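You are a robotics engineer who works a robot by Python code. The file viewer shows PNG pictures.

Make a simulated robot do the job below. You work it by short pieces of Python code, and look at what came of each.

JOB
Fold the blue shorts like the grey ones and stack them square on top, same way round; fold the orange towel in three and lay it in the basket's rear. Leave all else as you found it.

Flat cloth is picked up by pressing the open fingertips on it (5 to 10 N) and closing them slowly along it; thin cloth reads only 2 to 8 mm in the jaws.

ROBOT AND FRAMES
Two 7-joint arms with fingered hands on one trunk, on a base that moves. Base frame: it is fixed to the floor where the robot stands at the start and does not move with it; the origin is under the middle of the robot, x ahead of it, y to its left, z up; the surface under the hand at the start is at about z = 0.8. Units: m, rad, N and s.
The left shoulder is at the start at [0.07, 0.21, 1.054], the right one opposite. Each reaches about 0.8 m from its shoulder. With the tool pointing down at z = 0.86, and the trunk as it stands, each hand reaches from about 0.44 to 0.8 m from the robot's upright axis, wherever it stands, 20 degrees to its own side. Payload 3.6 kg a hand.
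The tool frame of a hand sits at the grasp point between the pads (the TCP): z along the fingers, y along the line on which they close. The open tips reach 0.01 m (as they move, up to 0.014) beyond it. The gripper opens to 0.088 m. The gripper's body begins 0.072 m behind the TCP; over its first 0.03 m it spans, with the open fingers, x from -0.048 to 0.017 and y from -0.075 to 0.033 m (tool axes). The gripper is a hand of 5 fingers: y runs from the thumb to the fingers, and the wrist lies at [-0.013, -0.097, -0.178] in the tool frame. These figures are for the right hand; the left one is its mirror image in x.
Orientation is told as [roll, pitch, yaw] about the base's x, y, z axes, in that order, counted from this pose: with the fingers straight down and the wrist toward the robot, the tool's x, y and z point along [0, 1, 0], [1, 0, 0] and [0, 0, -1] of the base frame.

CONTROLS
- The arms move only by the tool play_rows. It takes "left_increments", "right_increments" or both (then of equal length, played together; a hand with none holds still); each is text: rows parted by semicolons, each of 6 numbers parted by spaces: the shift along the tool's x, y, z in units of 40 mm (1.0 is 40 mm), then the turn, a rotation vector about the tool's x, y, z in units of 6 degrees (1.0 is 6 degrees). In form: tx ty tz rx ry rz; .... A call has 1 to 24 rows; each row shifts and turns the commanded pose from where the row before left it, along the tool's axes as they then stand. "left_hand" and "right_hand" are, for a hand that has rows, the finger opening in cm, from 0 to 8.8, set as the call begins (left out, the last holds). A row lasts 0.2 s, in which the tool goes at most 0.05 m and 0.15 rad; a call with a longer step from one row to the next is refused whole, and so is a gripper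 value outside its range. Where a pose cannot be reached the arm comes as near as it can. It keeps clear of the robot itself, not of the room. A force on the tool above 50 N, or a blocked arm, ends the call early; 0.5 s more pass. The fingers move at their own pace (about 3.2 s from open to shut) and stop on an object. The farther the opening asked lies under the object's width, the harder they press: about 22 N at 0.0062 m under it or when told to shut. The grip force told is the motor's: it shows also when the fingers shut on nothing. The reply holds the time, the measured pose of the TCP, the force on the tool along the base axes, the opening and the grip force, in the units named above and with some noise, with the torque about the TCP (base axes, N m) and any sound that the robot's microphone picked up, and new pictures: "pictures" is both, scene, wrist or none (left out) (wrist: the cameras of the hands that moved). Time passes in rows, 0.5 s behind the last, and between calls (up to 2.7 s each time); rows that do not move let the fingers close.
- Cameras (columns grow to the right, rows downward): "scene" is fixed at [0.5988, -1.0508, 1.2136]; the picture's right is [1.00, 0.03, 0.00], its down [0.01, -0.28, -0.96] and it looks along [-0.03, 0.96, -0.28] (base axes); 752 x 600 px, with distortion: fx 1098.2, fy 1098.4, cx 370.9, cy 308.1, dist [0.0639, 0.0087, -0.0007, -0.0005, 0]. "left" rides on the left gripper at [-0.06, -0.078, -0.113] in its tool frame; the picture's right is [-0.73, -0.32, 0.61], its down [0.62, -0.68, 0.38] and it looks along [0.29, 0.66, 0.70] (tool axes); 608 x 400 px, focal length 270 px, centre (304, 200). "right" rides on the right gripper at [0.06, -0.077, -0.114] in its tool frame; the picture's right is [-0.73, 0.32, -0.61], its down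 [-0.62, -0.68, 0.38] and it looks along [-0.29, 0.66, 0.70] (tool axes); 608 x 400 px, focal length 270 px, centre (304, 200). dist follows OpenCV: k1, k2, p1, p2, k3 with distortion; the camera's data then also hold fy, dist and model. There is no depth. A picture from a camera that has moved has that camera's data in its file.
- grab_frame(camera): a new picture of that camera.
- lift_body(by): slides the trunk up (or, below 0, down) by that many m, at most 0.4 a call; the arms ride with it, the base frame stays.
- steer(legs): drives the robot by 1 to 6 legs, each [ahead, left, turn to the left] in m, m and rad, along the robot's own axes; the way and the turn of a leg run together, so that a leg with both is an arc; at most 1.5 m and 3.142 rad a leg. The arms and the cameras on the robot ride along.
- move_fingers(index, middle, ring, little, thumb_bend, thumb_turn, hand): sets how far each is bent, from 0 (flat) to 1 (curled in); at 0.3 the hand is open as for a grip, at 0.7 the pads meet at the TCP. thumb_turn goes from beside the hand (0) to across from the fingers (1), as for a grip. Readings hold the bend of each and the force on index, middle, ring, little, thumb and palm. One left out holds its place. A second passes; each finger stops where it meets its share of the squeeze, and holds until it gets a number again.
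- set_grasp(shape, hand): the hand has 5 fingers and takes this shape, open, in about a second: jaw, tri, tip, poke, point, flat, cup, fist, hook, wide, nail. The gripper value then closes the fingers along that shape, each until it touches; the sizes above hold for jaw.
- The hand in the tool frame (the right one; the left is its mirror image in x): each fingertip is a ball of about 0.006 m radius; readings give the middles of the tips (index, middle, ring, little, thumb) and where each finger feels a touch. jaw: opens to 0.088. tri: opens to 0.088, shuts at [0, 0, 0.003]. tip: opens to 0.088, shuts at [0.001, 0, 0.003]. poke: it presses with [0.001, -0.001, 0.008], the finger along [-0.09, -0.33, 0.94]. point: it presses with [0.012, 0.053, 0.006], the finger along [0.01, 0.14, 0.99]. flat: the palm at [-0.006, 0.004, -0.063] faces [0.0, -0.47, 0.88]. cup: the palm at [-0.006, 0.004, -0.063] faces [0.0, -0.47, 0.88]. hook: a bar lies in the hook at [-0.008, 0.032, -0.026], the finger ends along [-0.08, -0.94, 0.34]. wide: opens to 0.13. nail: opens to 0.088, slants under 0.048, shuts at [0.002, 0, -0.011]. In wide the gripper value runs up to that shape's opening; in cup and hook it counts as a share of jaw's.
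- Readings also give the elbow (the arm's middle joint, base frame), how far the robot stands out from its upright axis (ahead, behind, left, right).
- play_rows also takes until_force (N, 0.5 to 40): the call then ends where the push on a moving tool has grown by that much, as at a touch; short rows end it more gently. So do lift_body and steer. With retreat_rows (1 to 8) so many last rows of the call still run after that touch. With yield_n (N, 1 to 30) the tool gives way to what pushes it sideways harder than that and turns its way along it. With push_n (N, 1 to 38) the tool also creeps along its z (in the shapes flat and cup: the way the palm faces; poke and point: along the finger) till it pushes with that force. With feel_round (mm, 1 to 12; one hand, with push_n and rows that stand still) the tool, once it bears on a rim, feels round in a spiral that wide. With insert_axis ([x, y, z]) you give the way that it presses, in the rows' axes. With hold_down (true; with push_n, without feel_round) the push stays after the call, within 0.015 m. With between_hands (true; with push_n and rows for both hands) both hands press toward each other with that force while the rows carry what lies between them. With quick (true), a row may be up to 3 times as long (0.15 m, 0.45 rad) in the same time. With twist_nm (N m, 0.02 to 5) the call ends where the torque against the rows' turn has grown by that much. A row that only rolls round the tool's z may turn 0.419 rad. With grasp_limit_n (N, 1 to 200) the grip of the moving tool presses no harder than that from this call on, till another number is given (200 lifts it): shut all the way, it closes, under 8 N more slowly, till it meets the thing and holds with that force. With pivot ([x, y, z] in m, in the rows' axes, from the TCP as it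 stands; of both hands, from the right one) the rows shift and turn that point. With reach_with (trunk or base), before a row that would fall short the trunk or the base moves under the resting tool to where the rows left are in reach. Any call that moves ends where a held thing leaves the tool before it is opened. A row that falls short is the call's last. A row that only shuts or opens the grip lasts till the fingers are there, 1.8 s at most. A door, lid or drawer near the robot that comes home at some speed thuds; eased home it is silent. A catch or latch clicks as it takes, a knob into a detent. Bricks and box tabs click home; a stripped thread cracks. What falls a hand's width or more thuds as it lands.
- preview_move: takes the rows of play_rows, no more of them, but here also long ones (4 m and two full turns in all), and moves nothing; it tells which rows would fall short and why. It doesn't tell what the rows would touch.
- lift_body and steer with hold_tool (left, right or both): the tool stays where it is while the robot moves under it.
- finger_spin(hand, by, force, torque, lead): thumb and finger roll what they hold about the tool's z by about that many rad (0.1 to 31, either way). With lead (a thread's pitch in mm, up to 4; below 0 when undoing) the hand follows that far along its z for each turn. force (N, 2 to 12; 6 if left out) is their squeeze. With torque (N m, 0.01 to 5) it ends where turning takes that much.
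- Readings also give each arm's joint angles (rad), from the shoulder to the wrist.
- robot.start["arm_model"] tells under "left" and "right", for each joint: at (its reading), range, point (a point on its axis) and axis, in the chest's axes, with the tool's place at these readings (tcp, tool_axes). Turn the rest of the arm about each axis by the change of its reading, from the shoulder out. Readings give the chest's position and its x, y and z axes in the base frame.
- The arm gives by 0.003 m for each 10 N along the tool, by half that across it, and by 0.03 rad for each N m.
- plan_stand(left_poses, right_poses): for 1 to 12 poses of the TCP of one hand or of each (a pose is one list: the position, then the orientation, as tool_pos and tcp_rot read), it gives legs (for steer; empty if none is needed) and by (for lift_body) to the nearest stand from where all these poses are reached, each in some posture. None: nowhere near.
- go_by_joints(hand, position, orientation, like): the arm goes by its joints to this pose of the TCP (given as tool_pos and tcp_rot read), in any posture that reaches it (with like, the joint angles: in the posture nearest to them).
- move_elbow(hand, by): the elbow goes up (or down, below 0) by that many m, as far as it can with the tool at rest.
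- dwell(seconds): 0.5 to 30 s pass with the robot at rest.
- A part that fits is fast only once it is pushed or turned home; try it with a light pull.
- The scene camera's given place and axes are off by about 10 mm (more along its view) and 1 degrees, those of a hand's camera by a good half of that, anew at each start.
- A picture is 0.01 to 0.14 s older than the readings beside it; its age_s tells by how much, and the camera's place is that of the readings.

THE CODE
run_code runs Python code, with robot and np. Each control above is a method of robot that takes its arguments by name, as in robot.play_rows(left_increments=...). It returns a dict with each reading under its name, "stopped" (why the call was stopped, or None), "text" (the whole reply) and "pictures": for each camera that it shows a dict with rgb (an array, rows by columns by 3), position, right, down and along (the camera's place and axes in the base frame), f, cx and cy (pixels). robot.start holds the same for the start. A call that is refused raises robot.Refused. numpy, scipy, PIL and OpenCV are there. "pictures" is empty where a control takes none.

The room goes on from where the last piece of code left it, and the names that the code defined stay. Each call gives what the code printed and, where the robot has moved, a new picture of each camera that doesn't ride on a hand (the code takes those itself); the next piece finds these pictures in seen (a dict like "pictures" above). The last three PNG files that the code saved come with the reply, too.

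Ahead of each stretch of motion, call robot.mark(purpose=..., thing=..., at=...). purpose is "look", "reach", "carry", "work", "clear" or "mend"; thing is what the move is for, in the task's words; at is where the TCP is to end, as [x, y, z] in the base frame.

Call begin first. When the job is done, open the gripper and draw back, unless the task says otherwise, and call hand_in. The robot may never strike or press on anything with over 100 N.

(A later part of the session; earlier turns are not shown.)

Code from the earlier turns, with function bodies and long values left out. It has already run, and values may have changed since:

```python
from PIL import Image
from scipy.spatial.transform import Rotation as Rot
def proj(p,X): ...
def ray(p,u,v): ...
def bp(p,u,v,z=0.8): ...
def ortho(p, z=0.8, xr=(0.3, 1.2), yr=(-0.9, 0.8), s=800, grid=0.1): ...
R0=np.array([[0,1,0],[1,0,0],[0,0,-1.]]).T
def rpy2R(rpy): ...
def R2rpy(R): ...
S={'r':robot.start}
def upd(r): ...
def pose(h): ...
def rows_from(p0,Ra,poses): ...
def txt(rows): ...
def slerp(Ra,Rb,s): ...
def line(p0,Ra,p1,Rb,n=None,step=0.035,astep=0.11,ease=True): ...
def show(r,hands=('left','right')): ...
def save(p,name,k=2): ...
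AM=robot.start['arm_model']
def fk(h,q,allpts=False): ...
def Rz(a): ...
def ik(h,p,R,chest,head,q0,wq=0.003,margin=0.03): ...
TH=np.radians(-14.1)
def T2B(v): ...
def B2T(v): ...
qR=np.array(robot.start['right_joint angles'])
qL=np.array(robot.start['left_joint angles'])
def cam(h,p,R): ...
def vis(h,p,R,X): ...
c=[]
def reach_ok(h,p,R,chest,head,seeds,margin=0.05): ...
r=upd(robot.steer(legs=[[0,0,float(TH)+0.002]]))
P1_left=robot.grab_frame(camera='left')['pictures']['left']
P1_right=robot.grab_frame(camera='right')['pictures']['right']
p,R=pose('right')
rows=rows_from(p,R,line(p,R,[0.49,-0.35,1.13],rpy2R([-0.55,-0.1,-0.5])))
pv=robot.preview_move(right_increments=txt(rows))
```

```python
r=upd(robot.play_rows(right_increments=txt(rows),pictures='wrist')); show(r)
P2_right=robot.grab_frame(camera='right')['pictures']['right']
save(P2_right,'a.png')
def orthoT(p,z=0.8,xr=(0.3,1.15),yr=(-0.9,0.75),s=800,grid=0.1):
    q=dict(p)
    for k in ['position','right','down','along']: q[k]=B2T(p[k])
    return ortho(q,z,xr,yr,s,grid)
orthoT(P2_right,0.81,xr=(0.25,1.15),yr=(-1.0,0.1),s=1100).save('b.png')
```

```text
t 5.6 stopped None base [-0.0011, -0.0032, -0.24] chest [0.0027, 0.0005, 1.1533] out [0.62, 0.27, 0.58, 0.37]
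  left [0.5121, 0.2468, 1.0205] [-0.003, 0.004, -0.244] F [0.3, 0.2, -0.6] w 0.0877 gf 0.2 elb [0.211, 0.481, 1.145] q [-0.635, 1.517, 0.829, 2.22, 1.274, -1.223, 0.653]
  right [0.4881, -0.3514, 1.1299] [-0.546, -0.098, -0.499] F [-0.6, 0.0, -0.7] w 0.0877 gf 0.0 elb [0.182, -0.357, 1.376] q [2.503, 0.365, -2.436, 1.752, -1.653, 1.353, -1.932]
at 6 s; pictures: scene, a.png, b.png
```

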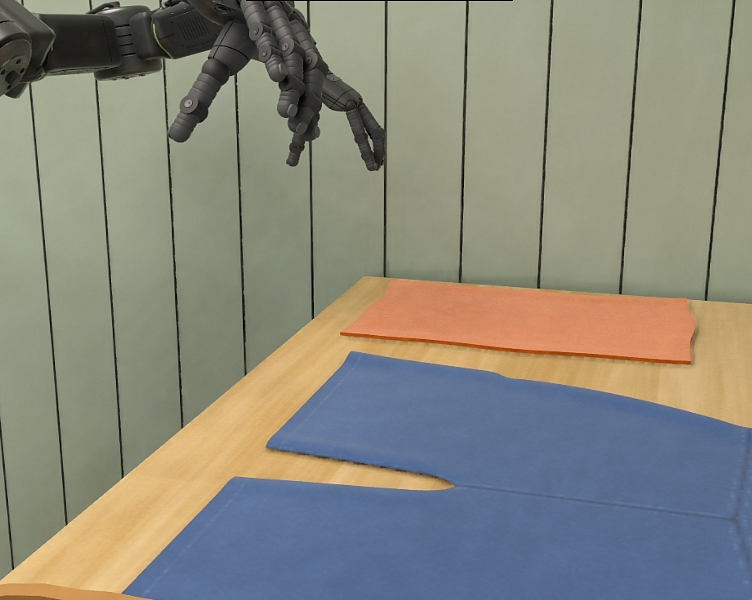

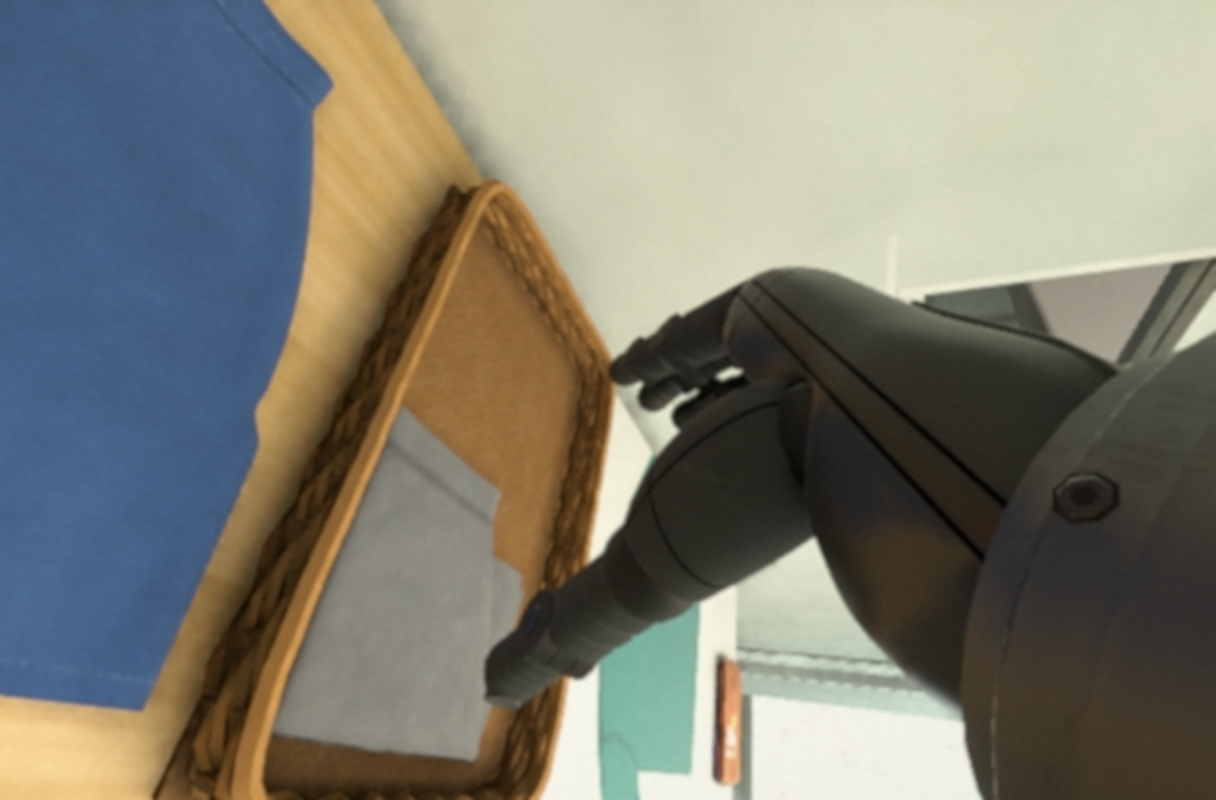

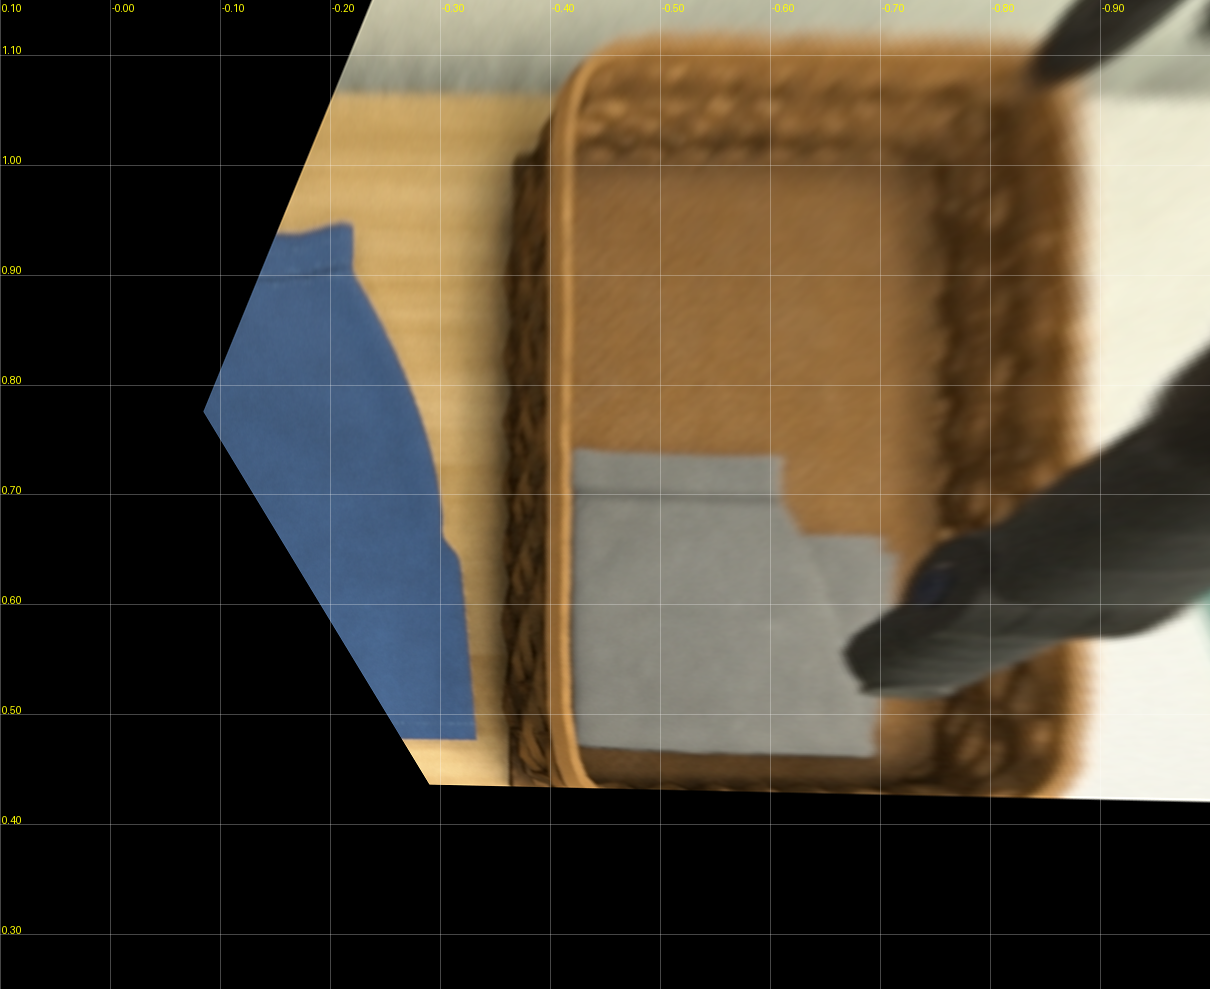

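```python
import time
def avg(c,n=6):
    ps=[robot.grab_frame(camera=c)['pictures'][c] for i in range(n)]
    p=dict(ps[-1]); p['rgb']=np.mean([q['rgb'].astype(float) for q in ps],0).round().astype(np.uint8)
    for k in ['position','right','down','along']: p[k]=np.mean([q[k] for q in ps],0)
    return p
P2=avg('right')
def crop(p,box,k,name,gain=None):
    a=p['rgb'][box[1]:box[3],box[0]:box[2]].astype(float)
    if gain: a=np.clip((a-gain[0])/(gain[1]-gain[0]),0,1)*255
    Image.fromarray(a.astype(np.uint8)).resize((int(a.shape[1]*k),int(a.shape[0]*k)),Image.BICUBIC).save(name)
crop(P2,(100,180,300,400),5,'a.png',(80,170))
orthoT(P1_right,0.805,xr=(0.3,1.15),yr=(-0.75,0.4),s=1100).save('b.png')
orthoT(P1_left,0.805,xr=(0.3,1.15),yr=(-0.3,0.8),s=1100).save('c.png')
```

```text
at 6 s; pictures: a.png, b.png, c.png
```

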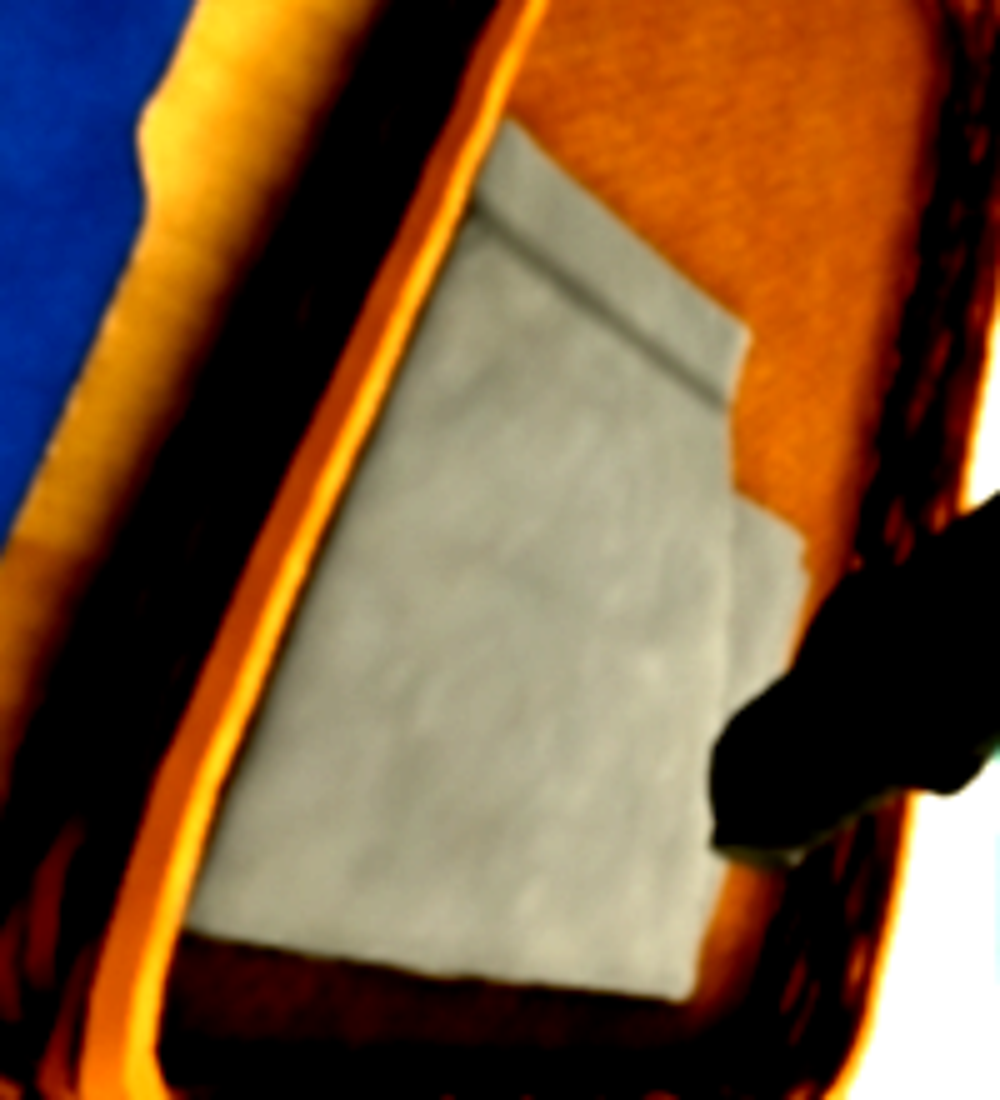

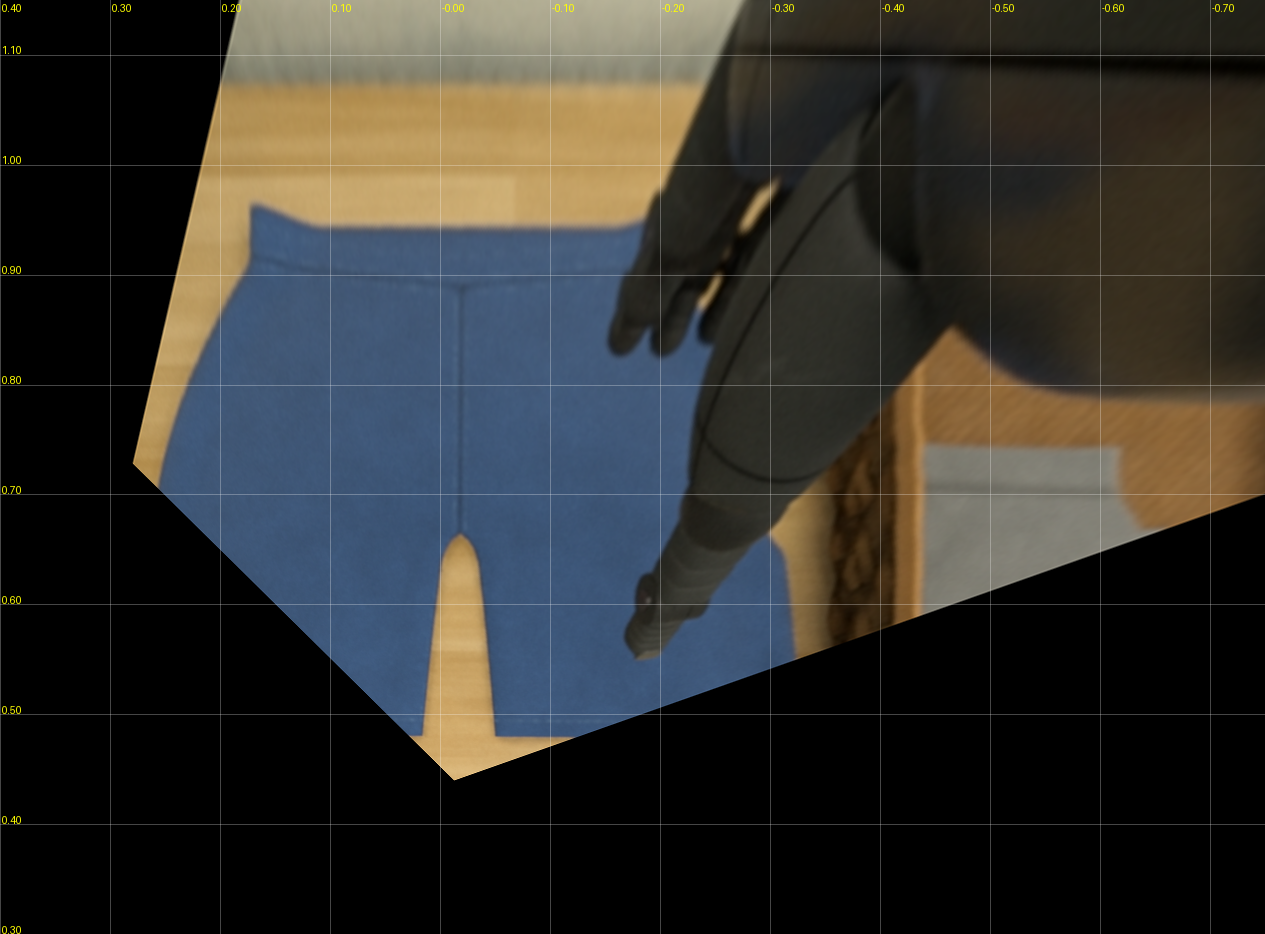

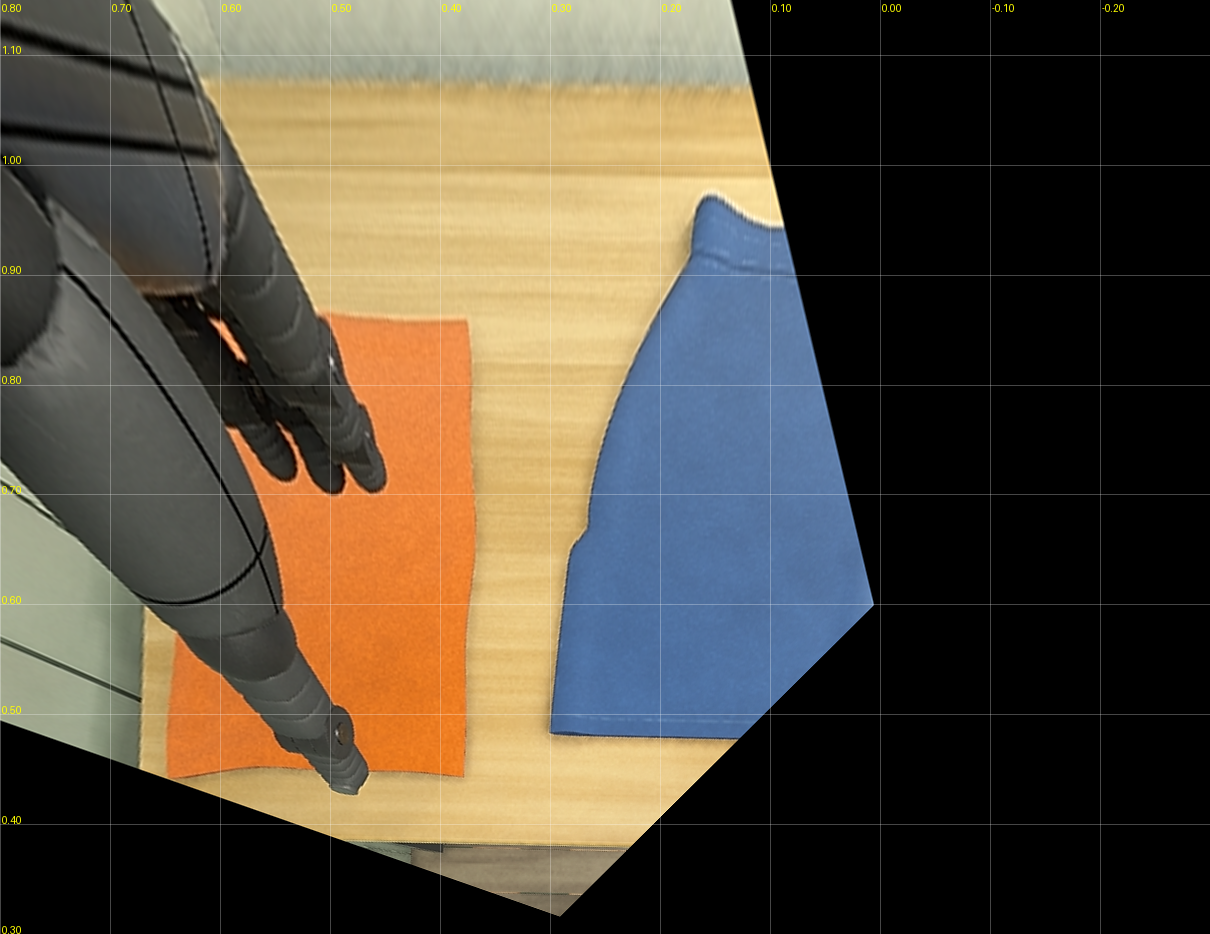

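```python
def tri(obs):
    A=np.zeros((3,3));b=np.zeros(3)
    for p,u,v in obs:
        d=ray(p,u,v);M=np.eye(3)-np.outer(d,d);A+=M;b+=M@p['position']
    X=np.linalg.solve(A,b); return X,[np.round(proj(p,X)-[u,v],1) for p,u,v in obs]
print('cams',B2T(P1_right['position']),B2T(P2['position']))
X,e=tri([(P2,100+750/5,180+330/5),(P1_right,897/2,700/2)]);print('grey waist corner',B2T(X),e)
X,e=tri([(P0_left,860/2,299/2),(P1_left,817/2,602/2)]);print('towel near right',B2T(X),e)
X,e=tri([(P0_right,657/2,165/2),(P1_right,398/2,50/2),(P1_left,708/2,52/2)]);print('waist L',B2T(X),e)
X,e=tri([(P1_right,376/2,402/2),(P0_scene,455,486)]);print('crotch',B2T(X),e)
X,e=tri([(P1_right,187/2,730/2),(P0_scene,234,477.5)]);print('hemR in',B2T(X),e)
# rim inner edge height from two views
c1=B2T(P1_right['position']);c2=B2T(P2['position'])
for z in [0.84,0.85,0.86,0.87,0.88,0.89]:
    print(z,B2T(bp(P1_right,783/2,680/2,z)),B2T(bp(P2,330/2,570/2,z)),B2T(bp(P2,612/2,400/2,z)),B2T(bp(P2,545/2,255/2,z)),B2T(bp(P0_scene,10,583,z)))
# trunk probe
p,R=pose('right')
for z in [0.80]:
  for yaw,pit in [(1.57,-0.9),(2.2,-0.9)]:
    Rg=Rz(TH)@rpy2R([0,pit,yaw])
    way=[(T2B([0.42,-0.1,z+0.05]),Rz(TH)@rpy2R([0,pit,0.8]))]+[(T2B([x,0.0,z]),Rg) for x in np.arange(0.36,0.03,-0.02)]
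    r=robot.preview_move(right_increments=txt(rows_from(p,R,way))); print(z,yaw,r['text'])
```

```text
cams [ 0.484 -0.026  1.144] [ 0.506 -0.094  1.188]
grey waist corner [ 0.729 -0.589  0.825] [array([ 0.1, -1.5]), array([0.4, 1.9])]
towel near right [0.445 0.38  0.798] [array([-0., -0.]), array([ 0., -0.])]
waist L [0.948 0.165 0.814] [array([1.1, 0.8]), array([-1.,  0.]), array([-0.5,  0.3])]
crotch [ 0.667 -0.019  0.802] [array([-0.1,  0.3]), array([ 0.4, -0.3])]
hemR in [ 0.478 -0.053  0.801] [array([-1.1,  3.3]), array([ 3. , -0.1])]
0.84 [ 0.663 -0.397  0.84 ] [ 0.577 -0.393  0.84 ] [ 0.996 -0.815  0.84 ] [ 1.05  -0.526  0.84 ] [ 0.433 -0.319  0.84 ]
0.85 [ 0.657 -0.385  0.85 ] [ 0.575 -0.385  0.85 ] [ 0.982 -0.794  0.85 ] [ 1.034 -0.514  0.85 ] [ 0.444 -0.334  0.85 ]
0.86 [ 0.651 -0.372  0.86 ] [ 0.573 -0.376  0.86 ] [ 0.968 -0.773  0.86 ] [ 1.019 -0.501  0.86 ] [ 0.454 -0.349  0.86 ]
0.87 [ 0.645 -0.36   0.87 ] [ 0.571 -0.368  0.87 ] [ 0.954 -0.753  0.87 ] [ 1.003 -0.489  0.87 ] [ 0.465 -0.364  0.87 ]
0.88 [ 0.639 -0.348  0.88 ] [ 0.569 -0.359  0.88 ] [ 0.94  -0.732  0.88 ] [ 0.987 -0.477  0.88 ] [ 0.476 -0.378  0.88 ]
0.89 [ 0.633 -0.336  0.89 ] [ 0.567 -0.35   0.89 ] [ 0.926 -0.711  0.89 ] [ 0.972 -0.464  0.89 ] [ 0.487 -0.393  0.89 ]
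0.8 1.57 right hand would fall short: row 1, 12, 13, 14, 15, 16, 17, 18 (row 1: joint 5 at its end (1 is at the shoulder); short by 0.162 m and 0.75 rad; another posture of the arm reaches the last pose; with reach_with the robot looks for a place from which the rows are in reach)
right fingertips at the last pose, as now bent (base frame): [[0.043, 0.023, 0.835], [0.057, 0.021, 0.835], [0.07, 0.015, 0.837], [0.079, -0.002, 0.846], [0.033, -0.039, 0.758]]
0.8 2.2 right hand would fall short: row 1, 18 (row 1: joint 5 at its end (1 is at the shoulder); short by 0.162 m and 0.75 rad; another posture of the arm reaches the last pose; with reach_with the robot looks for a place from which the rows are in reach)
right fingertips at the last pose, as now bent (base frame): [[0.023, 0.018, 0.835], [0.036, 0.024, 0.835], [0.05, 0.027, 0.837], [0.067, 0.019, 0.846], [0.051, -0.039, 0.758]]
at 6 s; pictures: scene
```

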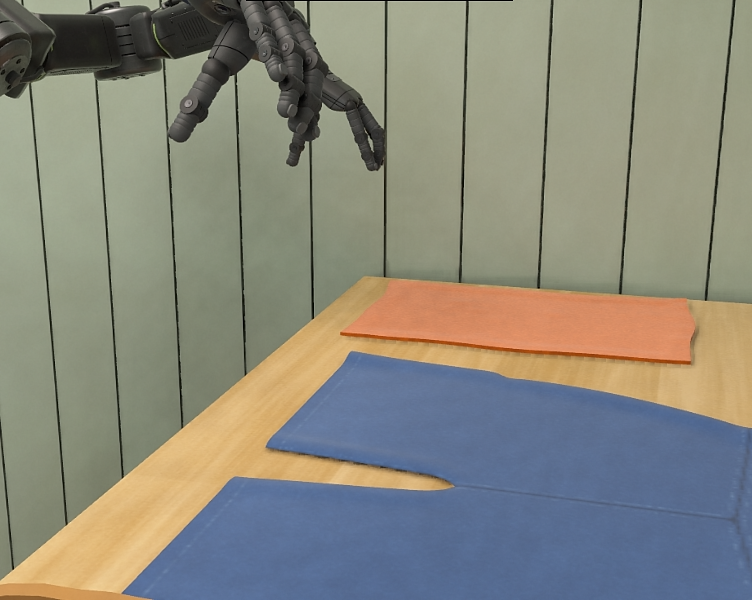

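```python
p,R=pose('left')
for z in [0.72,0.78,0.84,0.95,1.1]:
  for yaw,pit in [(-2.2,-0.9)]:
    Rg=Rz(TH)@rpy2R([0,pit,yaw])
    xs=np.arange(0.30,-0.1,-0.02)
    way=[(T2B([0.45,0.2,z+0.1]),Rz(TH)@rpy2R([0,pit,-0.8])),(T2B([0.35,0.05,z]),Rz(TH)@rpy2R([0,pit,-1.6]))]+[(T2B([x,0.0,z]),Rg) for x in xs]
    r=robot.preview_move(left_increments=txt(rows_from(p,R,way))); print(z,yaw,r['text'].split('\n')[0])
print(list(enumerate(xs.round(2),3)))
```

```text
0.72 -2.2 left hand would fall short: row 20, 21, 22 (row 20: the arm would meet the robot's body; short by 0.018 m and 0.0 rad; no clear posture reaches the last pose from here; it does with the base -0.071 m ahead and 0.071 to the left; with reach_with the robot looks for a place from which the rows are in reach)
0.78 -2.2 left hand would fall short: row 20, 21, 22 (row 20: the arm would meet the robot's body; short by 0.018 m and 0.0 rad; no clear posture reaches the last pose from here; it does with the base -0.071 m ahead and 0.071 to the left; with reach_with the robot looks for a place from which the rows are in reach)
0.84 -2.2 left hand would fall short: row 20, 21, 22 (row 20: the arm would meet the robot's body; short by 0.018 m and 0.0 rad; no clear posture reaches the last pose from here; it does with the base -0.071 m ahead and 0.071 to the left; with reach_with the robot looks for a place from which the rows are in reach)
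0.95 -2.2 left hand would fall short: row 11, 12, 13, 14, 15, 16, 17, 18, 19, 20, 21, 22 (row 11: the arm would meet the robot's body; short by 0.02 m and 0.0 rad; no clear posture reaches the last pose from here; it does with the base -0.071 m ahead and 0.071 to the left and the trunk moved by 0.15; with reach_with the robot looks for a place from which the rows are in reach)
1.1 -2.2 left hand would fall short: row 10, 11, 12, 13, 14, 15, 16, 17, 18, 19, 20, 21, 22 (row 10: joint 4 at its end (1 is at the shoulder); short by 0.017 m and 0.0 rad; the last pose is in reach with the trunk moved by -0.45 m; with reach_with the robot looks for a place from which the rows are in reach)
[(3, np.float64(0.3)), (4, np.float64(0.28)), (5, np.float64(0.26)), (6, np.float64(0.24)), (7, np.float64(0.22)), (8, np.float64(0.2)), (9, np.float64(0.18)), (10, np.float64(0.16)), (11, np.float64(0.14)), (12, np.float64(0.12)), (13, np.float64(0.1)), (14, np.float64(0.08)), (15, np.float64(0.06)), (16, np.float64(0.04)), (17, np.float64(0.02)), (18, np.float64(-0.0)), (19, np.float64(-0.02)), (20, np.float64(-0.04)), (21, np.float64(-0.06)), (22, np.float64(-0.08))]
at 6 s; pictures: scene
```

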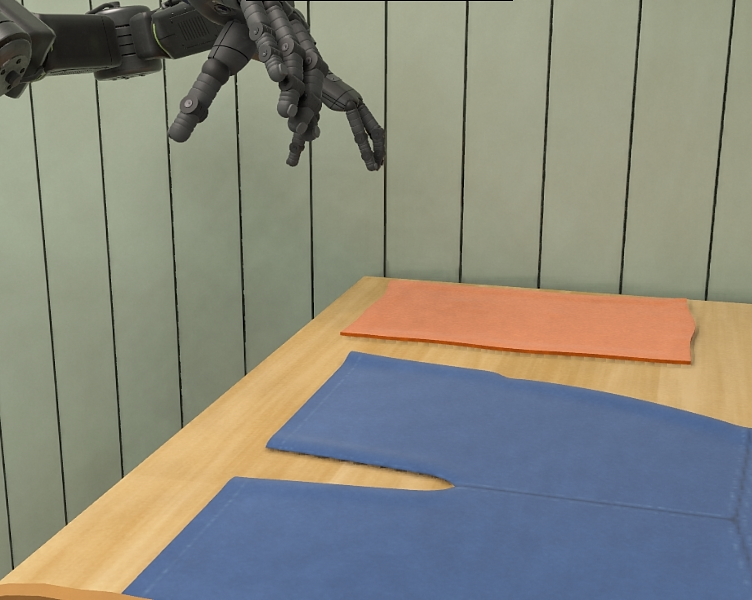

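```python
_A={h:(np.array(AM[h]['axis'])/np.linalg.norm(AM[h]['axis'],axis=1)[:,None],np.array(AM[h]['point']),np.array(AM[h]['at']),np.array(AM[h]['tcp']),np.array(AM[h]['tool_axes']).T,np.array(AM[h]['range'])) for h in ['left','right']}
def skew(a): return np.array([[0,-a[2],a[1]],[a[2],0,-a[0]],[-a[1],a[0],0]])
def bfk(h,Q):
    ax,pt,at,tcp,ta,rg=_A[h]; N=len(Q)
    R=np.tile(np.eye(3),(N,1,1)); t=np.zeros((N,3)); P=[];Ax=[]
    for i in range(7):
        P.append(R@pt[i]+t); Ax.append(R@ax[i]); K=skew(ax[i]); d=(Q[:,i]-at[i])[:,None,None]
        Ri=np.eye(3)+np.sin(d)*K+(1-np.cos(d))*(K@K)
        t=np.einsum('nij,nj->ni',R,pt[i]-Ri@pt[i])+t; R=R@Ri
    return R@tcp+t,R@ta,np.stack(P,1),np.stack(Ax,1)
def bik(h,Pt,Rt,Q,it=25,margin=0.06):
    rg=_A[h][5]; lo=rg[:,0]+margin;hi=rg[:,1]-margin; Q=np.clip(Q.copy(),lo,hi)
    for k in range(it):
        p,R,P,Ax=bfk(h,Q)
        e=np.c_[Pt-p,0.2*Rot.from_matrix(Rt@R.transpose(0,2,1)).as_rotvec()]
        J=np.concatenate([np.cross(Ax,p[:,None]-P),0.2*Ax],2).transpose(0,2,1)
        def sol(J): return np.einsum('nji,nj->ni',J,np.linalg.solve(J@J.transpose(0,2,1)+2e-4*np.eye(6),e[...,None])[...,0])
        d=sol(J); blk=((Q>=hi-1e-6)&(d>0))|((Q<=lo+1e-6)&(d<0)); d=sol(J*(~blk)[:,None,:])
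        d*=np.minimum(1,0.3/(np.abs(d).max(1)+1e-9))[:,None]; Q=np.clip(Q+d,lo,hi)
    p,R,P,Ax=bfk(h,Q)
    e=np.linalg.norm(np.c_[Pt-p,0.2*Rot.from_matrix(Rt@R.transpose(0,2,1)).as_rotvec()],axis=1)
    return Q,e,np.concatenate([P[:,[1,3,5,6]],p[:,None]],1)
def chain(P,n=5):
    s=np.linspace(0,1,n)[None,None,:,None]
    return (P[:,:-1,None]*(1-s)+P[:,1:,None]*s).reshape(len(P),-1,3)
def clear(PL,PR): return np.linalg.norm(chain(PL)[:,:,None]-chain(PR)[:,None],axis=-1).min((1,2))
def evalseq(B,seq,q0):
    # B: N x 4 (x,y,head,chestz) per step function; seq: list of (Bk,{h:(P,R)})
    Q={h:np.tile(q0[h],(len(B),1)) for h in q0}; err=np.zeros(len(B)); cl=np.full(len(B),9.); ymax=np.full(len(B),-9.); out=[]
    for k,(Bk,T) in enumerate(seq):
        C=Rot.from_euler('z',Bk[:,2:3]).as_matrix(); o=np.c_[Bk[:,:2],Bk[:,3]]; W={}
        for h,(P,R) in T.items():
            Q[h],e,W[h]=bik(h,np.einsum('nji,nj->ni',C,P-o),C.transpose(0,2,1)@R,Q[h],it=30 if k==0 else 14); err=np.maximum(err,e)
            ymax=np.maximum(ymax,(np.einsum('nij,nkj->nki',C,W[h])+o[:,None])[...,1].max(1))
        if len(W)==2: cl=np.minimum(cl,clear(W['left'],W['right']))
        out.append({h:Q[h].copy() for h in Q})
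    return err,cl,ymax,out
def Ryaw(yaw,tilt=0):
    yaw=np.asarray(yaw,float); tilt=np.broadcast_to(tilt,yaw.shape)
    return Rot.from_euler('x',tilt[:,None]).as_matrix()@Rot.from_euler('z',yaw[:,None]).as_matrix()@R0
N=2500; rng=np.random.default_rng(1); yc=-0.019; res={}
t0=time.time()
for opt in [1,2]:
    B=np.c_[rng.uniform(0.08,0.28,N),rng.uniform(-0.25,0.3,N),rng.uniform(-0.9,0.9,N),rng.uniform(1.1,1.3,N)]
    dtr=rng.choice([0,0.2],N)
    far,near=('left','right') if opt==1 else ('right','left')
    sg={'left':-1,'right':1}
    yf=sg[far]*rng.uniform(1.0,1.6,N); yn=sg[near]*rng.uniform(1.0,1.6,N)
    seq=[]
    for a in np.linspace(0,np.pi,7):
        Bk=B.copy(); Bk[:,1]-=dtr*np.clip((a-1.0)/1.1,0,1)
        T={far:(np.tile([0.89,yc+0.18*np.cos(a),0.81+0.18*np.sin(a)],(N,1)),Ryaw(yf)),near:(np.tile([0.52,yc+0.285*np.cos(a),0.81+0.27*np.sin(a)],(N,1)),Ryaw(yn))}
        seq.append((Bk,T))
    err,cl,ym,out=evalseq(B,seq,{'left':qL,'right':qR})
    ok=(err<0.004); print(opt,ok.sum(),time.time()-t0)
    for i in np.argsort(np.maximum(err-0.003,0)*20-cl)[:10]: print(B[i],dtr[i],round(yf[i],2),round(yn[i],2),round(err[i],3),round(cl[i],3),round(ym[i],2))
```

```text
1 0 2.8423030376434326
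[ 0.278  0.116 -0.791  1.105] 0.2 -1.21 1.32 0.038 0.096 0.45
[ 0.235  0.098 -0.682  1.178] 0.2 -1.18 1.1 0.044 0.136 0.37
[ 0.262  0.172 -0.835  1.269] 0.2 -1.03 1.02 0.054 0.193 0.45
[ 0.223  0.002 -0.43   1.13 ] 0.2 -1.05 1.3 0.052 0.139 0.33
[ 0.227  0.042 -0.697  1.272] 0.2 -1.38 1.08 0.053 0.148 0.35
[ 0.201  0.06  -0.619  1.164] 0.2 -1.14 1.24 0.055 0.161 0.35
[ 0.222  0.186 -0.729  1.115] 0.2 -1.37 1.03 0.059 0.161 0.4
[ 0.239 -0.013 -0.374  1.128] 0.2 -1.43 1.47 0.059 0.129 0.33
[ 0.253  0.178 -0.877  1.114] 0.2 -1.36 1.2 0.06 0.115 0.46
[ 0.276  0.162 -0.819  1.202] 0.2 -1.25 1.01 0.063 0.141 0.4
2 0 6.292154312133789
[0.276 0.063 0.059 1.222] 0.2 1.53 -1.36 0.05 0.223 0.55
[0.269 0.012 0.072 1.287] 0.2 1.58 -1.03 0.072 0.257 0.53
[ 0.262 -0.2    0.371  1.1  ] 0.2 1.4 -1.48 0.09 0.316 0.36
[ 0.276  0.141 -0.096  1.242] 0.2 1.08 -1.25 0.088 0.196 0.6
[ 0.229 -0.207  0.404  1.135] 0.2 1.17 -1.42 0.096 0.304 0.35
[ 0.244  0.166 -0.188  1.265] 0.2 1.55 -1.45 0.09 0.168 0.6
[ 0.24  -0.146  0.168  1.263] 0.0 1.04 -1.59 0.099 0.252 0.37
[ 0.207  0.179 -0.312  1.173] 0.2 1.3 -1.2 0.092 0.101 0.63
[ 0.203 -0.142  0.175  1.148] 0.2 1.08 -1.48 0.1 0.252 0.37
[ 0.267 -0.179  0.317  1.161] 0.2 1.3 -1.36 0.103 0.31 0.36
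at 6 s; pictures: none, as the robot has not moved
```

```python
def Rh(h,yaw,lean,pit=0):
    # yaw: heading; lean>0: index side down (about closing axis); pit>0: fingers point more ahead
    yaw=np.atleast_1d(np.asarray(yaw,float)); lean=np.broadcast_to(lean,yaw.shape); pit=np.broadcast_to(pit,yaw.shape)
    s=-1 if h=='right' else 1
    return Rot.from_euler('xyz',np.c_[s*lean,-pit,yaw]).as_matrix()@R0
print(Rh('right',0,0.3)[0]@[0.01,0,0])
def cem(f,lo,hi,N=500,it=14,seed=0):
    rng=np.random.default_rng(seed); lo=np.array(lo,float);hi=np.array(hi,float)
    X=rng.uniform(lo,hi,(N*2,len(lo))); best=None
    for k in range(it):
        c=f(X); o=np.argsort(c); E=X[o[:N//8]]
        if best is None or c[o[0]]<best[0]: best=(c[o[0]],X[o[0]].copy())
        X=np.clip(rng.multivariate_normal(E.mean(0),np.cov(E.T)*1.3+np.diag((0.01*(hi-lo))**2),N),lo,hi); X[0]=best[1]
    return best
def f1(X,far,near,sf,sn,det=False):
    N=len(X); seq=[]
    for a in np.linspace(0,np.pi,7):
        s=a/np.pi; Bk=X[:,:4].copy(); Bk[:,1]-=X[:,4]*np.clip((a-1.0)/1.1,0,1)
        of=X[:,5:8]*[1,1,0]*(1-s)+X[:,8:11]*s; on=X[:,11:14]*[1,1,0]*(1-s)+X[:,14:17]*s
        T={far:(np.tile([0.89,yc+0.18*np.cos(a),0.81+0.18*np.sin(a)],(N,1)),Rh(far,sf*of[:,0],of[:,1],of[:,2])),
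           near:(np.tile([0.52,yc+0.285*np.cos(a),0.81+0.27*np.sin(a)],(N,1)),Rh(near,sn*on[:,0],on[:,1],on[:,2]))}
        seq.append((Bk,T))
    err,cl,ym,out=evalseq(X,seq,{'left':qL,'right':qR})
    i0=1.08 if sf>0 else 2.06; i1=np.pi-i0
    c=err*60+np.maximum(0.19-cl,0)*20+np.maximum(ym-0.58,0)*20+(X[:,5]-(i0+1.57)/2)**2+0.5*(X[:,8]-(i1+1.57)/2)**2+(X[:,11]-1.57)**2*0.7+0.5*(X[:,14]-1.57)**2
    c+=3*(X[:,6]**2+X[:,12]**2)+0.7*(X[:,9]**2+X[:,15]**2)+0.7*((X[:,10]-0.3*sf)**2+(X[:,16]-0.3*sn)**2)+0.5*X[:,4]
    return (err,cl,ym,out) if det else c
lo=[0.05,-0.3,-1,1.05,0]+[0.3,-0.1,-.5]*4; hi=[0.24,0.35,1,1.35,0.3]+[2.0,0.6,.7]*4
sol={}
for key in [('left','right',-1,1),('left','right',-1,-1),('right','left',1,-1),('right','left',1,1)]:
    t0=time.time(); b=cem(lambda X:f1(X,*key),lo,hi,N=300,it=14); sol[key]=b
    d=f1(b[1][None],*key,det=True)
    print(key,round(b[0],2),b[1][:5],b[1][5:].reshape(4,3).tolist().__repr__()[:0],b[1][5:],d[0],d[1],d[2],round(time.time()-t0))
```

```text
[ 0.     0.01  -0.003]
('left', 'right', -1, 1) 0.42 [ 0.238  0.322 -0.86   1.074  0.3  ]  [ 1.642  0.062  0.63   1.22   0.028 -0.22   1.38   0.168  0.114  1.326  0.262  0.452] [0.] [0.232] [0.46] 6
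('left', 'right', -1, -1) 1.93 [ 0.226  0.346 -0.85   1.075  0.294]  [ 1.358  0.042  0.031  1.147  0.329  0.073  0.46  -0.071  0.383  1.082  0.177 -0.291] [0.] [0.172] [0.459] 8
('right', 'left', 1, -1) 2.5 [ 0.222 -0.089  0.168  1.064  0.29 ]  [ 0.88   0.232 -0.327  1.189  0.458  0.7    1.556  0.059  0.474  1.608 -0.021  0.03 ] [0.024] [0.238] [0.436] 7
('right', 'left', 1, 1) 4.08 [ 0.23  -0.246  0.563  1.07   0.3  ]  [ 1.177  0.339 -0.422  0.971 -0.018  0.18   1.635  0.117  0.7    0.337 -0.04  -0.008] [0.039] [0.271] [0.268] 7
at 6 s; pictures: none, as the robot has not moved
```

```python
key=('left','right',-1,1)
for ymax,cz in [(0.2,None),(0.2,1.153),(0.1,1.153),(0.26,1.153)]:
    lo=[0.05,-0.3,-1,cz-1e-3 if cz else 1.05,0]+[0.3,-0.1,-.5]*4; hi=[0.24,ymax,1,cz if cz else 1.35,0.35]+[2.0,0.6,.7]*4
    b=cem(lambda X:f1(X,*key),lo,hi,N=400,it=20); sol[(ymax,cz)]=b
    d=f1(b[1][None],*key,det=True)
    print(ymax,cz,round(b[0],2),b[1][:5],b[1][5:],d[0],d[1],d[2])
    print('   ',d[3][0]['left'],d[3][0]['right'],d[3][-1]['left'],d[3][-1]['right'])
orthoT(P1_left,0.0,xr=(-0.3,0.9),yr=(-0.5,0.9),s=700).save('a.png')
orthoT(P0_left,0.0,xr=(-0.3,0.9),yr=(-0.5,0.9),s=700).save('b.png')
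```

```text
0.2 None 0.66 [ 0.234  0.181 -0.528  1.077  0.346] [ 1.522  0.221  0.176  1.203  0.249 -0.231  1.245 -0.036  0.131  1.137  0.204  0.363] [0.] [0.191] [0.42]
    [[-1.092  2.284  0.481  1.513  2.727 -0.362 -1.342]] [[ 1.776 -0.26  -1.98   1.922 -1.934  0.482 -2.47 ]] [[-1.052  2.506  0.422  1.533  1.949 -0.403 -0.183]] [[ 1.374  0.798 -1.917  2.338 -2.402  0.33  -2.922]]
0.2 1.153 0.8 [ 0.235  0.2   -0.719  1.153  0.345] [ 1.332  0.222  0.692  1.12   0.147 -0.066  1.342  0.116  0.314  1.457  0.274  0.519] [0.] [0.192] [0.366]
    [[-1.064  2.263  0.1    1.621  1.437  0.14   0.194]] [[ 1.443 -0.341 -2.045  1.787 -2.124  0.572 -2.817]] [[-1.085  2.347  0.134  1.607 -0.377 -0.031  2.297]] [[ 1.572  0.309 -2.425  1.804 -2.488 -0.521 -2.93 ]]
0.1 1.153 1.45 [ 0.24   0.1   -0.535  1.153  0.335] [ 1.36   0.251  0.419  1.141  0.32  -0.009  1.198 -0.057  0.21   1.365  0.001  0.466] [0.001] [0.163] [0.31]
    [[-1.092  2.416 -0.001  1.569  1.251  0.343  0.334]] [[ 0.965 -0.341 -1.775  1.615 -2.276  0.98  -2.81 ]] [[-1.092  2.478  0.06   1.688 -0.724 -0.264  2.509]] [[ 1.561  0.285 -2.387  1.953 -2.201 -0.288 -2.942]]
0.26 1.153 0.54 [ 0.234  0.26  -0.926  1.152  0.314] [ 1.56   0.117 -0.278  1.236  0.138 -0.136  1.264  0.178 -0.319  1.441  0.156  0.566] [0.] [0.198] [0.429]
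    [[-1.092  1.853  0.375  1.512  2.604 -0.352 -1.312]] [[ 1.47  -0.341 -2.064  1.812 -2.112  0.526 -2.938]] [[-1.048  2.302  0.071  1.555  2.453 -0.066 -0.502]] [[ 1.558  0.07  -2.489  1.305 -2.732 -1.032 -2.538]]
at 6 s; pictures: a.png, b.png
```

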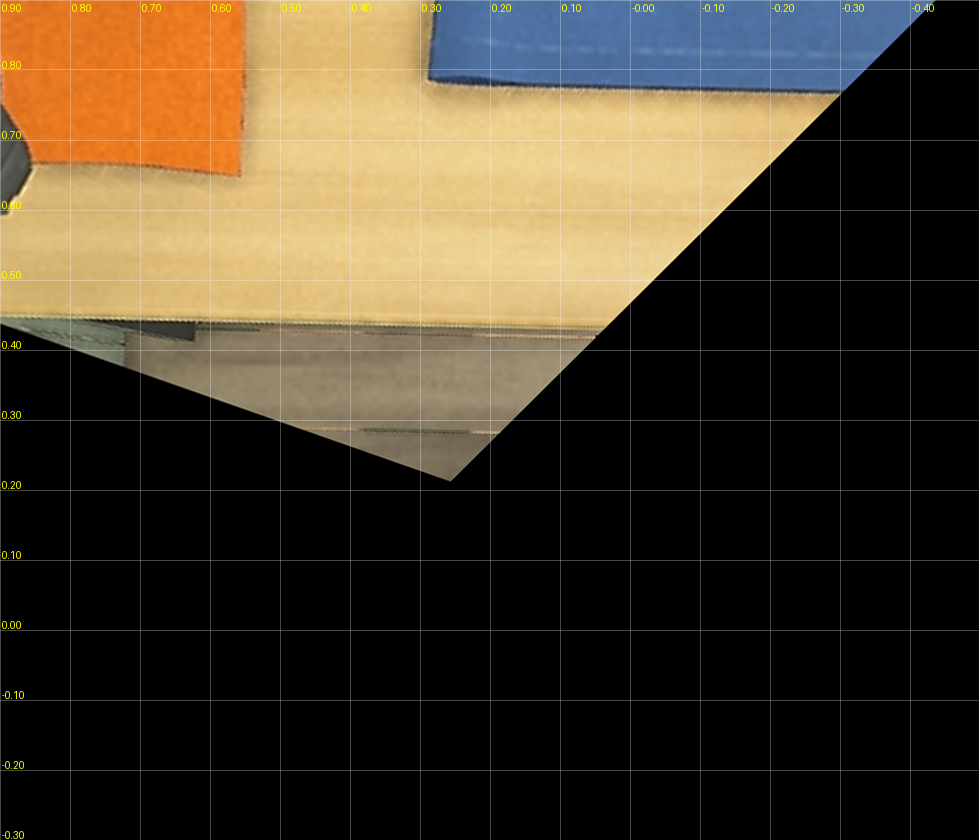

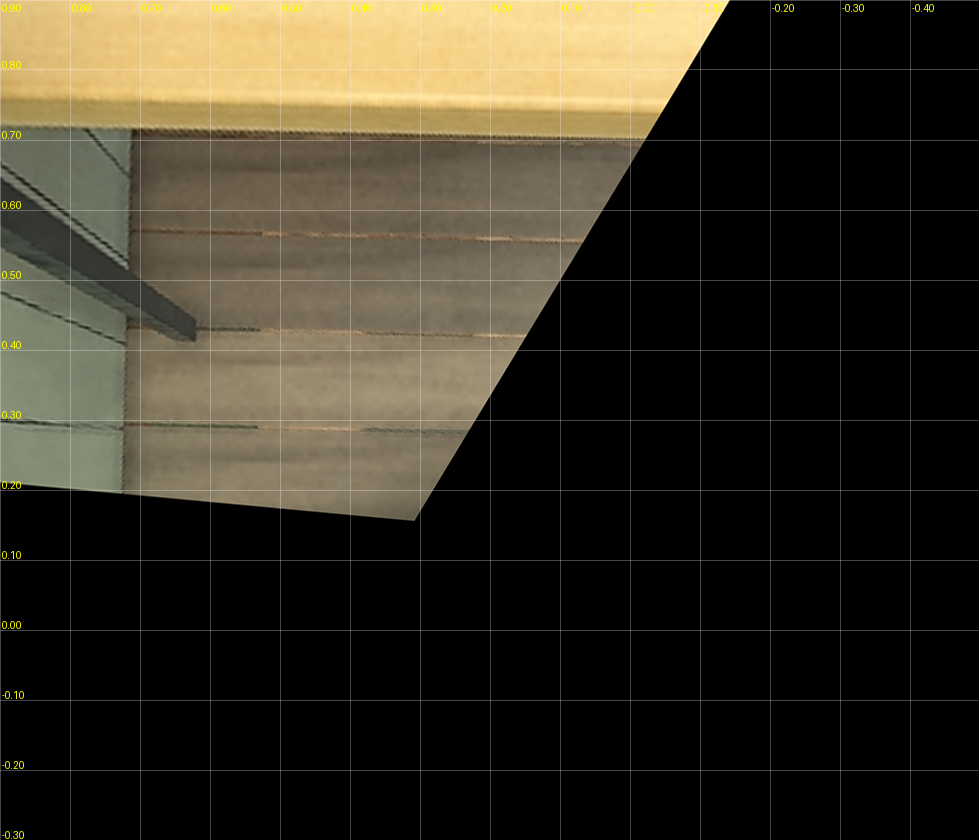

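```python
def base_now():
    r=S['r']; a=np.array(r['chest axes'][0]); c=np.array(r['chest position'])
    return B2T(c)[:2],np.arctan2(a[1],a[0])-TH,c[2]
print(base_now())
def emu(P,R,Bk):
    # table-frame pose for stand Bk -> base-frame pose with the same relation to the robot as it stands now
    b,hd,cz=base_now()
    M=Rz(hd-Bk[2]); p=M@(np.array(P)-[Bk[0],Bk[1],Bk[3]])+[b[0],b[1],cz]
    return T2B(p),Rz(TH)@M@R
def prev(wl=None,wr=None):
    kw={}
    if wl: kw['left_increments']=txt(rows_from(*pose('left'),wl))
    if wr: kw['right_increments']=txt(rows_from(*pose('right'),wr))
    t=robot.preview_move(**kw)['text']
    return '\n'.join(l for l in t.split('\n') if 'fingertips at' not in l)
def plan1(B,d,oL0,oL1,oR0,oR1):
    wl=[];wr=[];B=np.array(B,float)
    for z in [0.95,0.81]:
        wl.append(emu([0.89,0.165,z],Rh('left',*oL0)[0],B)); wr.append(emu([0.52,0.28,z],Rh('right',*oR0)[0],B))
    for a in np.linspace(0,np.pi,9)[1:]:
        s=a/np.pi;Bk=B.copy(); Bk[1]-=d*np.clip((a-1.1)/0.94,0,1)
        oL=np.array(oL0)*(1-s)+np.array(oL1)*s;oR=np.array(oR0)*(1-s)+np.array(oR1)*s
        wl.append(emu([0.89,yc+0.18*np.cos(a),0.81+0.18*np.sin(a)],Rh('left',*oL)[0],Bk))
        wr.append(emu([0.52,yc+0.285*np.cos(a),0.81+0.27*np.sin(a)],Rh('right',*oR)[0],Bk))
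    return wl,wr
for B,d in [([0.235,0.24,-0.8,1.153],0.25),([0.22,0.22,-0.6,1.153],0.25),([0.26,0.26,-0.9,1.153],0.25),([0.2,0.26,-0.7,1.153],0.3)]:
    print(B,d,prev(*plan1(B,d,[-1.55,0.1,0],[-1.2,0.15,0],[1.3,0.1,0],[1.25,0.15,0.1])))
```

```text
(array([0.002, 0.001]), np.float64(0.002082881394915498), np.float64(1.1533))
[0.235, 0.24, -0.8, 1.153] 0.25 right hand would fall short: row 4, 5, 6, 7, 8, 9, 10 (row 4: joint 7 at its end (1 is at the shoulder); short by 0.07 m and 0.017 rad; another posture of the arm reaches the last pose; with reach_with the robot looks for a place from which the rows are in reach)
[0.22, 0.22, -0.6, 1.153] 0.25 right hand would fall short: row 9, 10 (row 9: joint 3, 5 at its end (1 is at the shoulder); short by 0.049 m and 0.0 rad; another posture of the arm reaches the last pose; with reach_with the robot looks for a place from which the rows are in reach)
[0.26, 0.26, -0.9, 1.153] 0.25 right hand would fall short: row 1, 2, 4, 5, 6, 7, 8, 9, 10 (row 1: the arm would meet the robot's body; short by 0.045 m and 0.175 rad; another posture of the arm reaches the last pose; with reach_with the robot looks for a place from which the rows are in reach)
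[0.2, 0.26, -0.7, 1.153] 0.3 left hand would fall short: row 2, 3, 10 (row 2: joint 1, 5 at its end (1 is at the shoulder); short by 0.074 m and 0.0 rad; another posture of the arm reaches the last pose; with reach_with the robot looks for a place from which the rows are in reach)
right hand would fall short: row 1, 3, 4, 5, 6, 7, 8, 9, 10 (row 1: joint 7 at its end (1 is at the shoulder); short by 0.008 m and 0.035 rad; another posture of the arm reaches the last pose; with reach_with the robot looks for a place from which the rows are in reach)
at 6 s; pictures: scene
```

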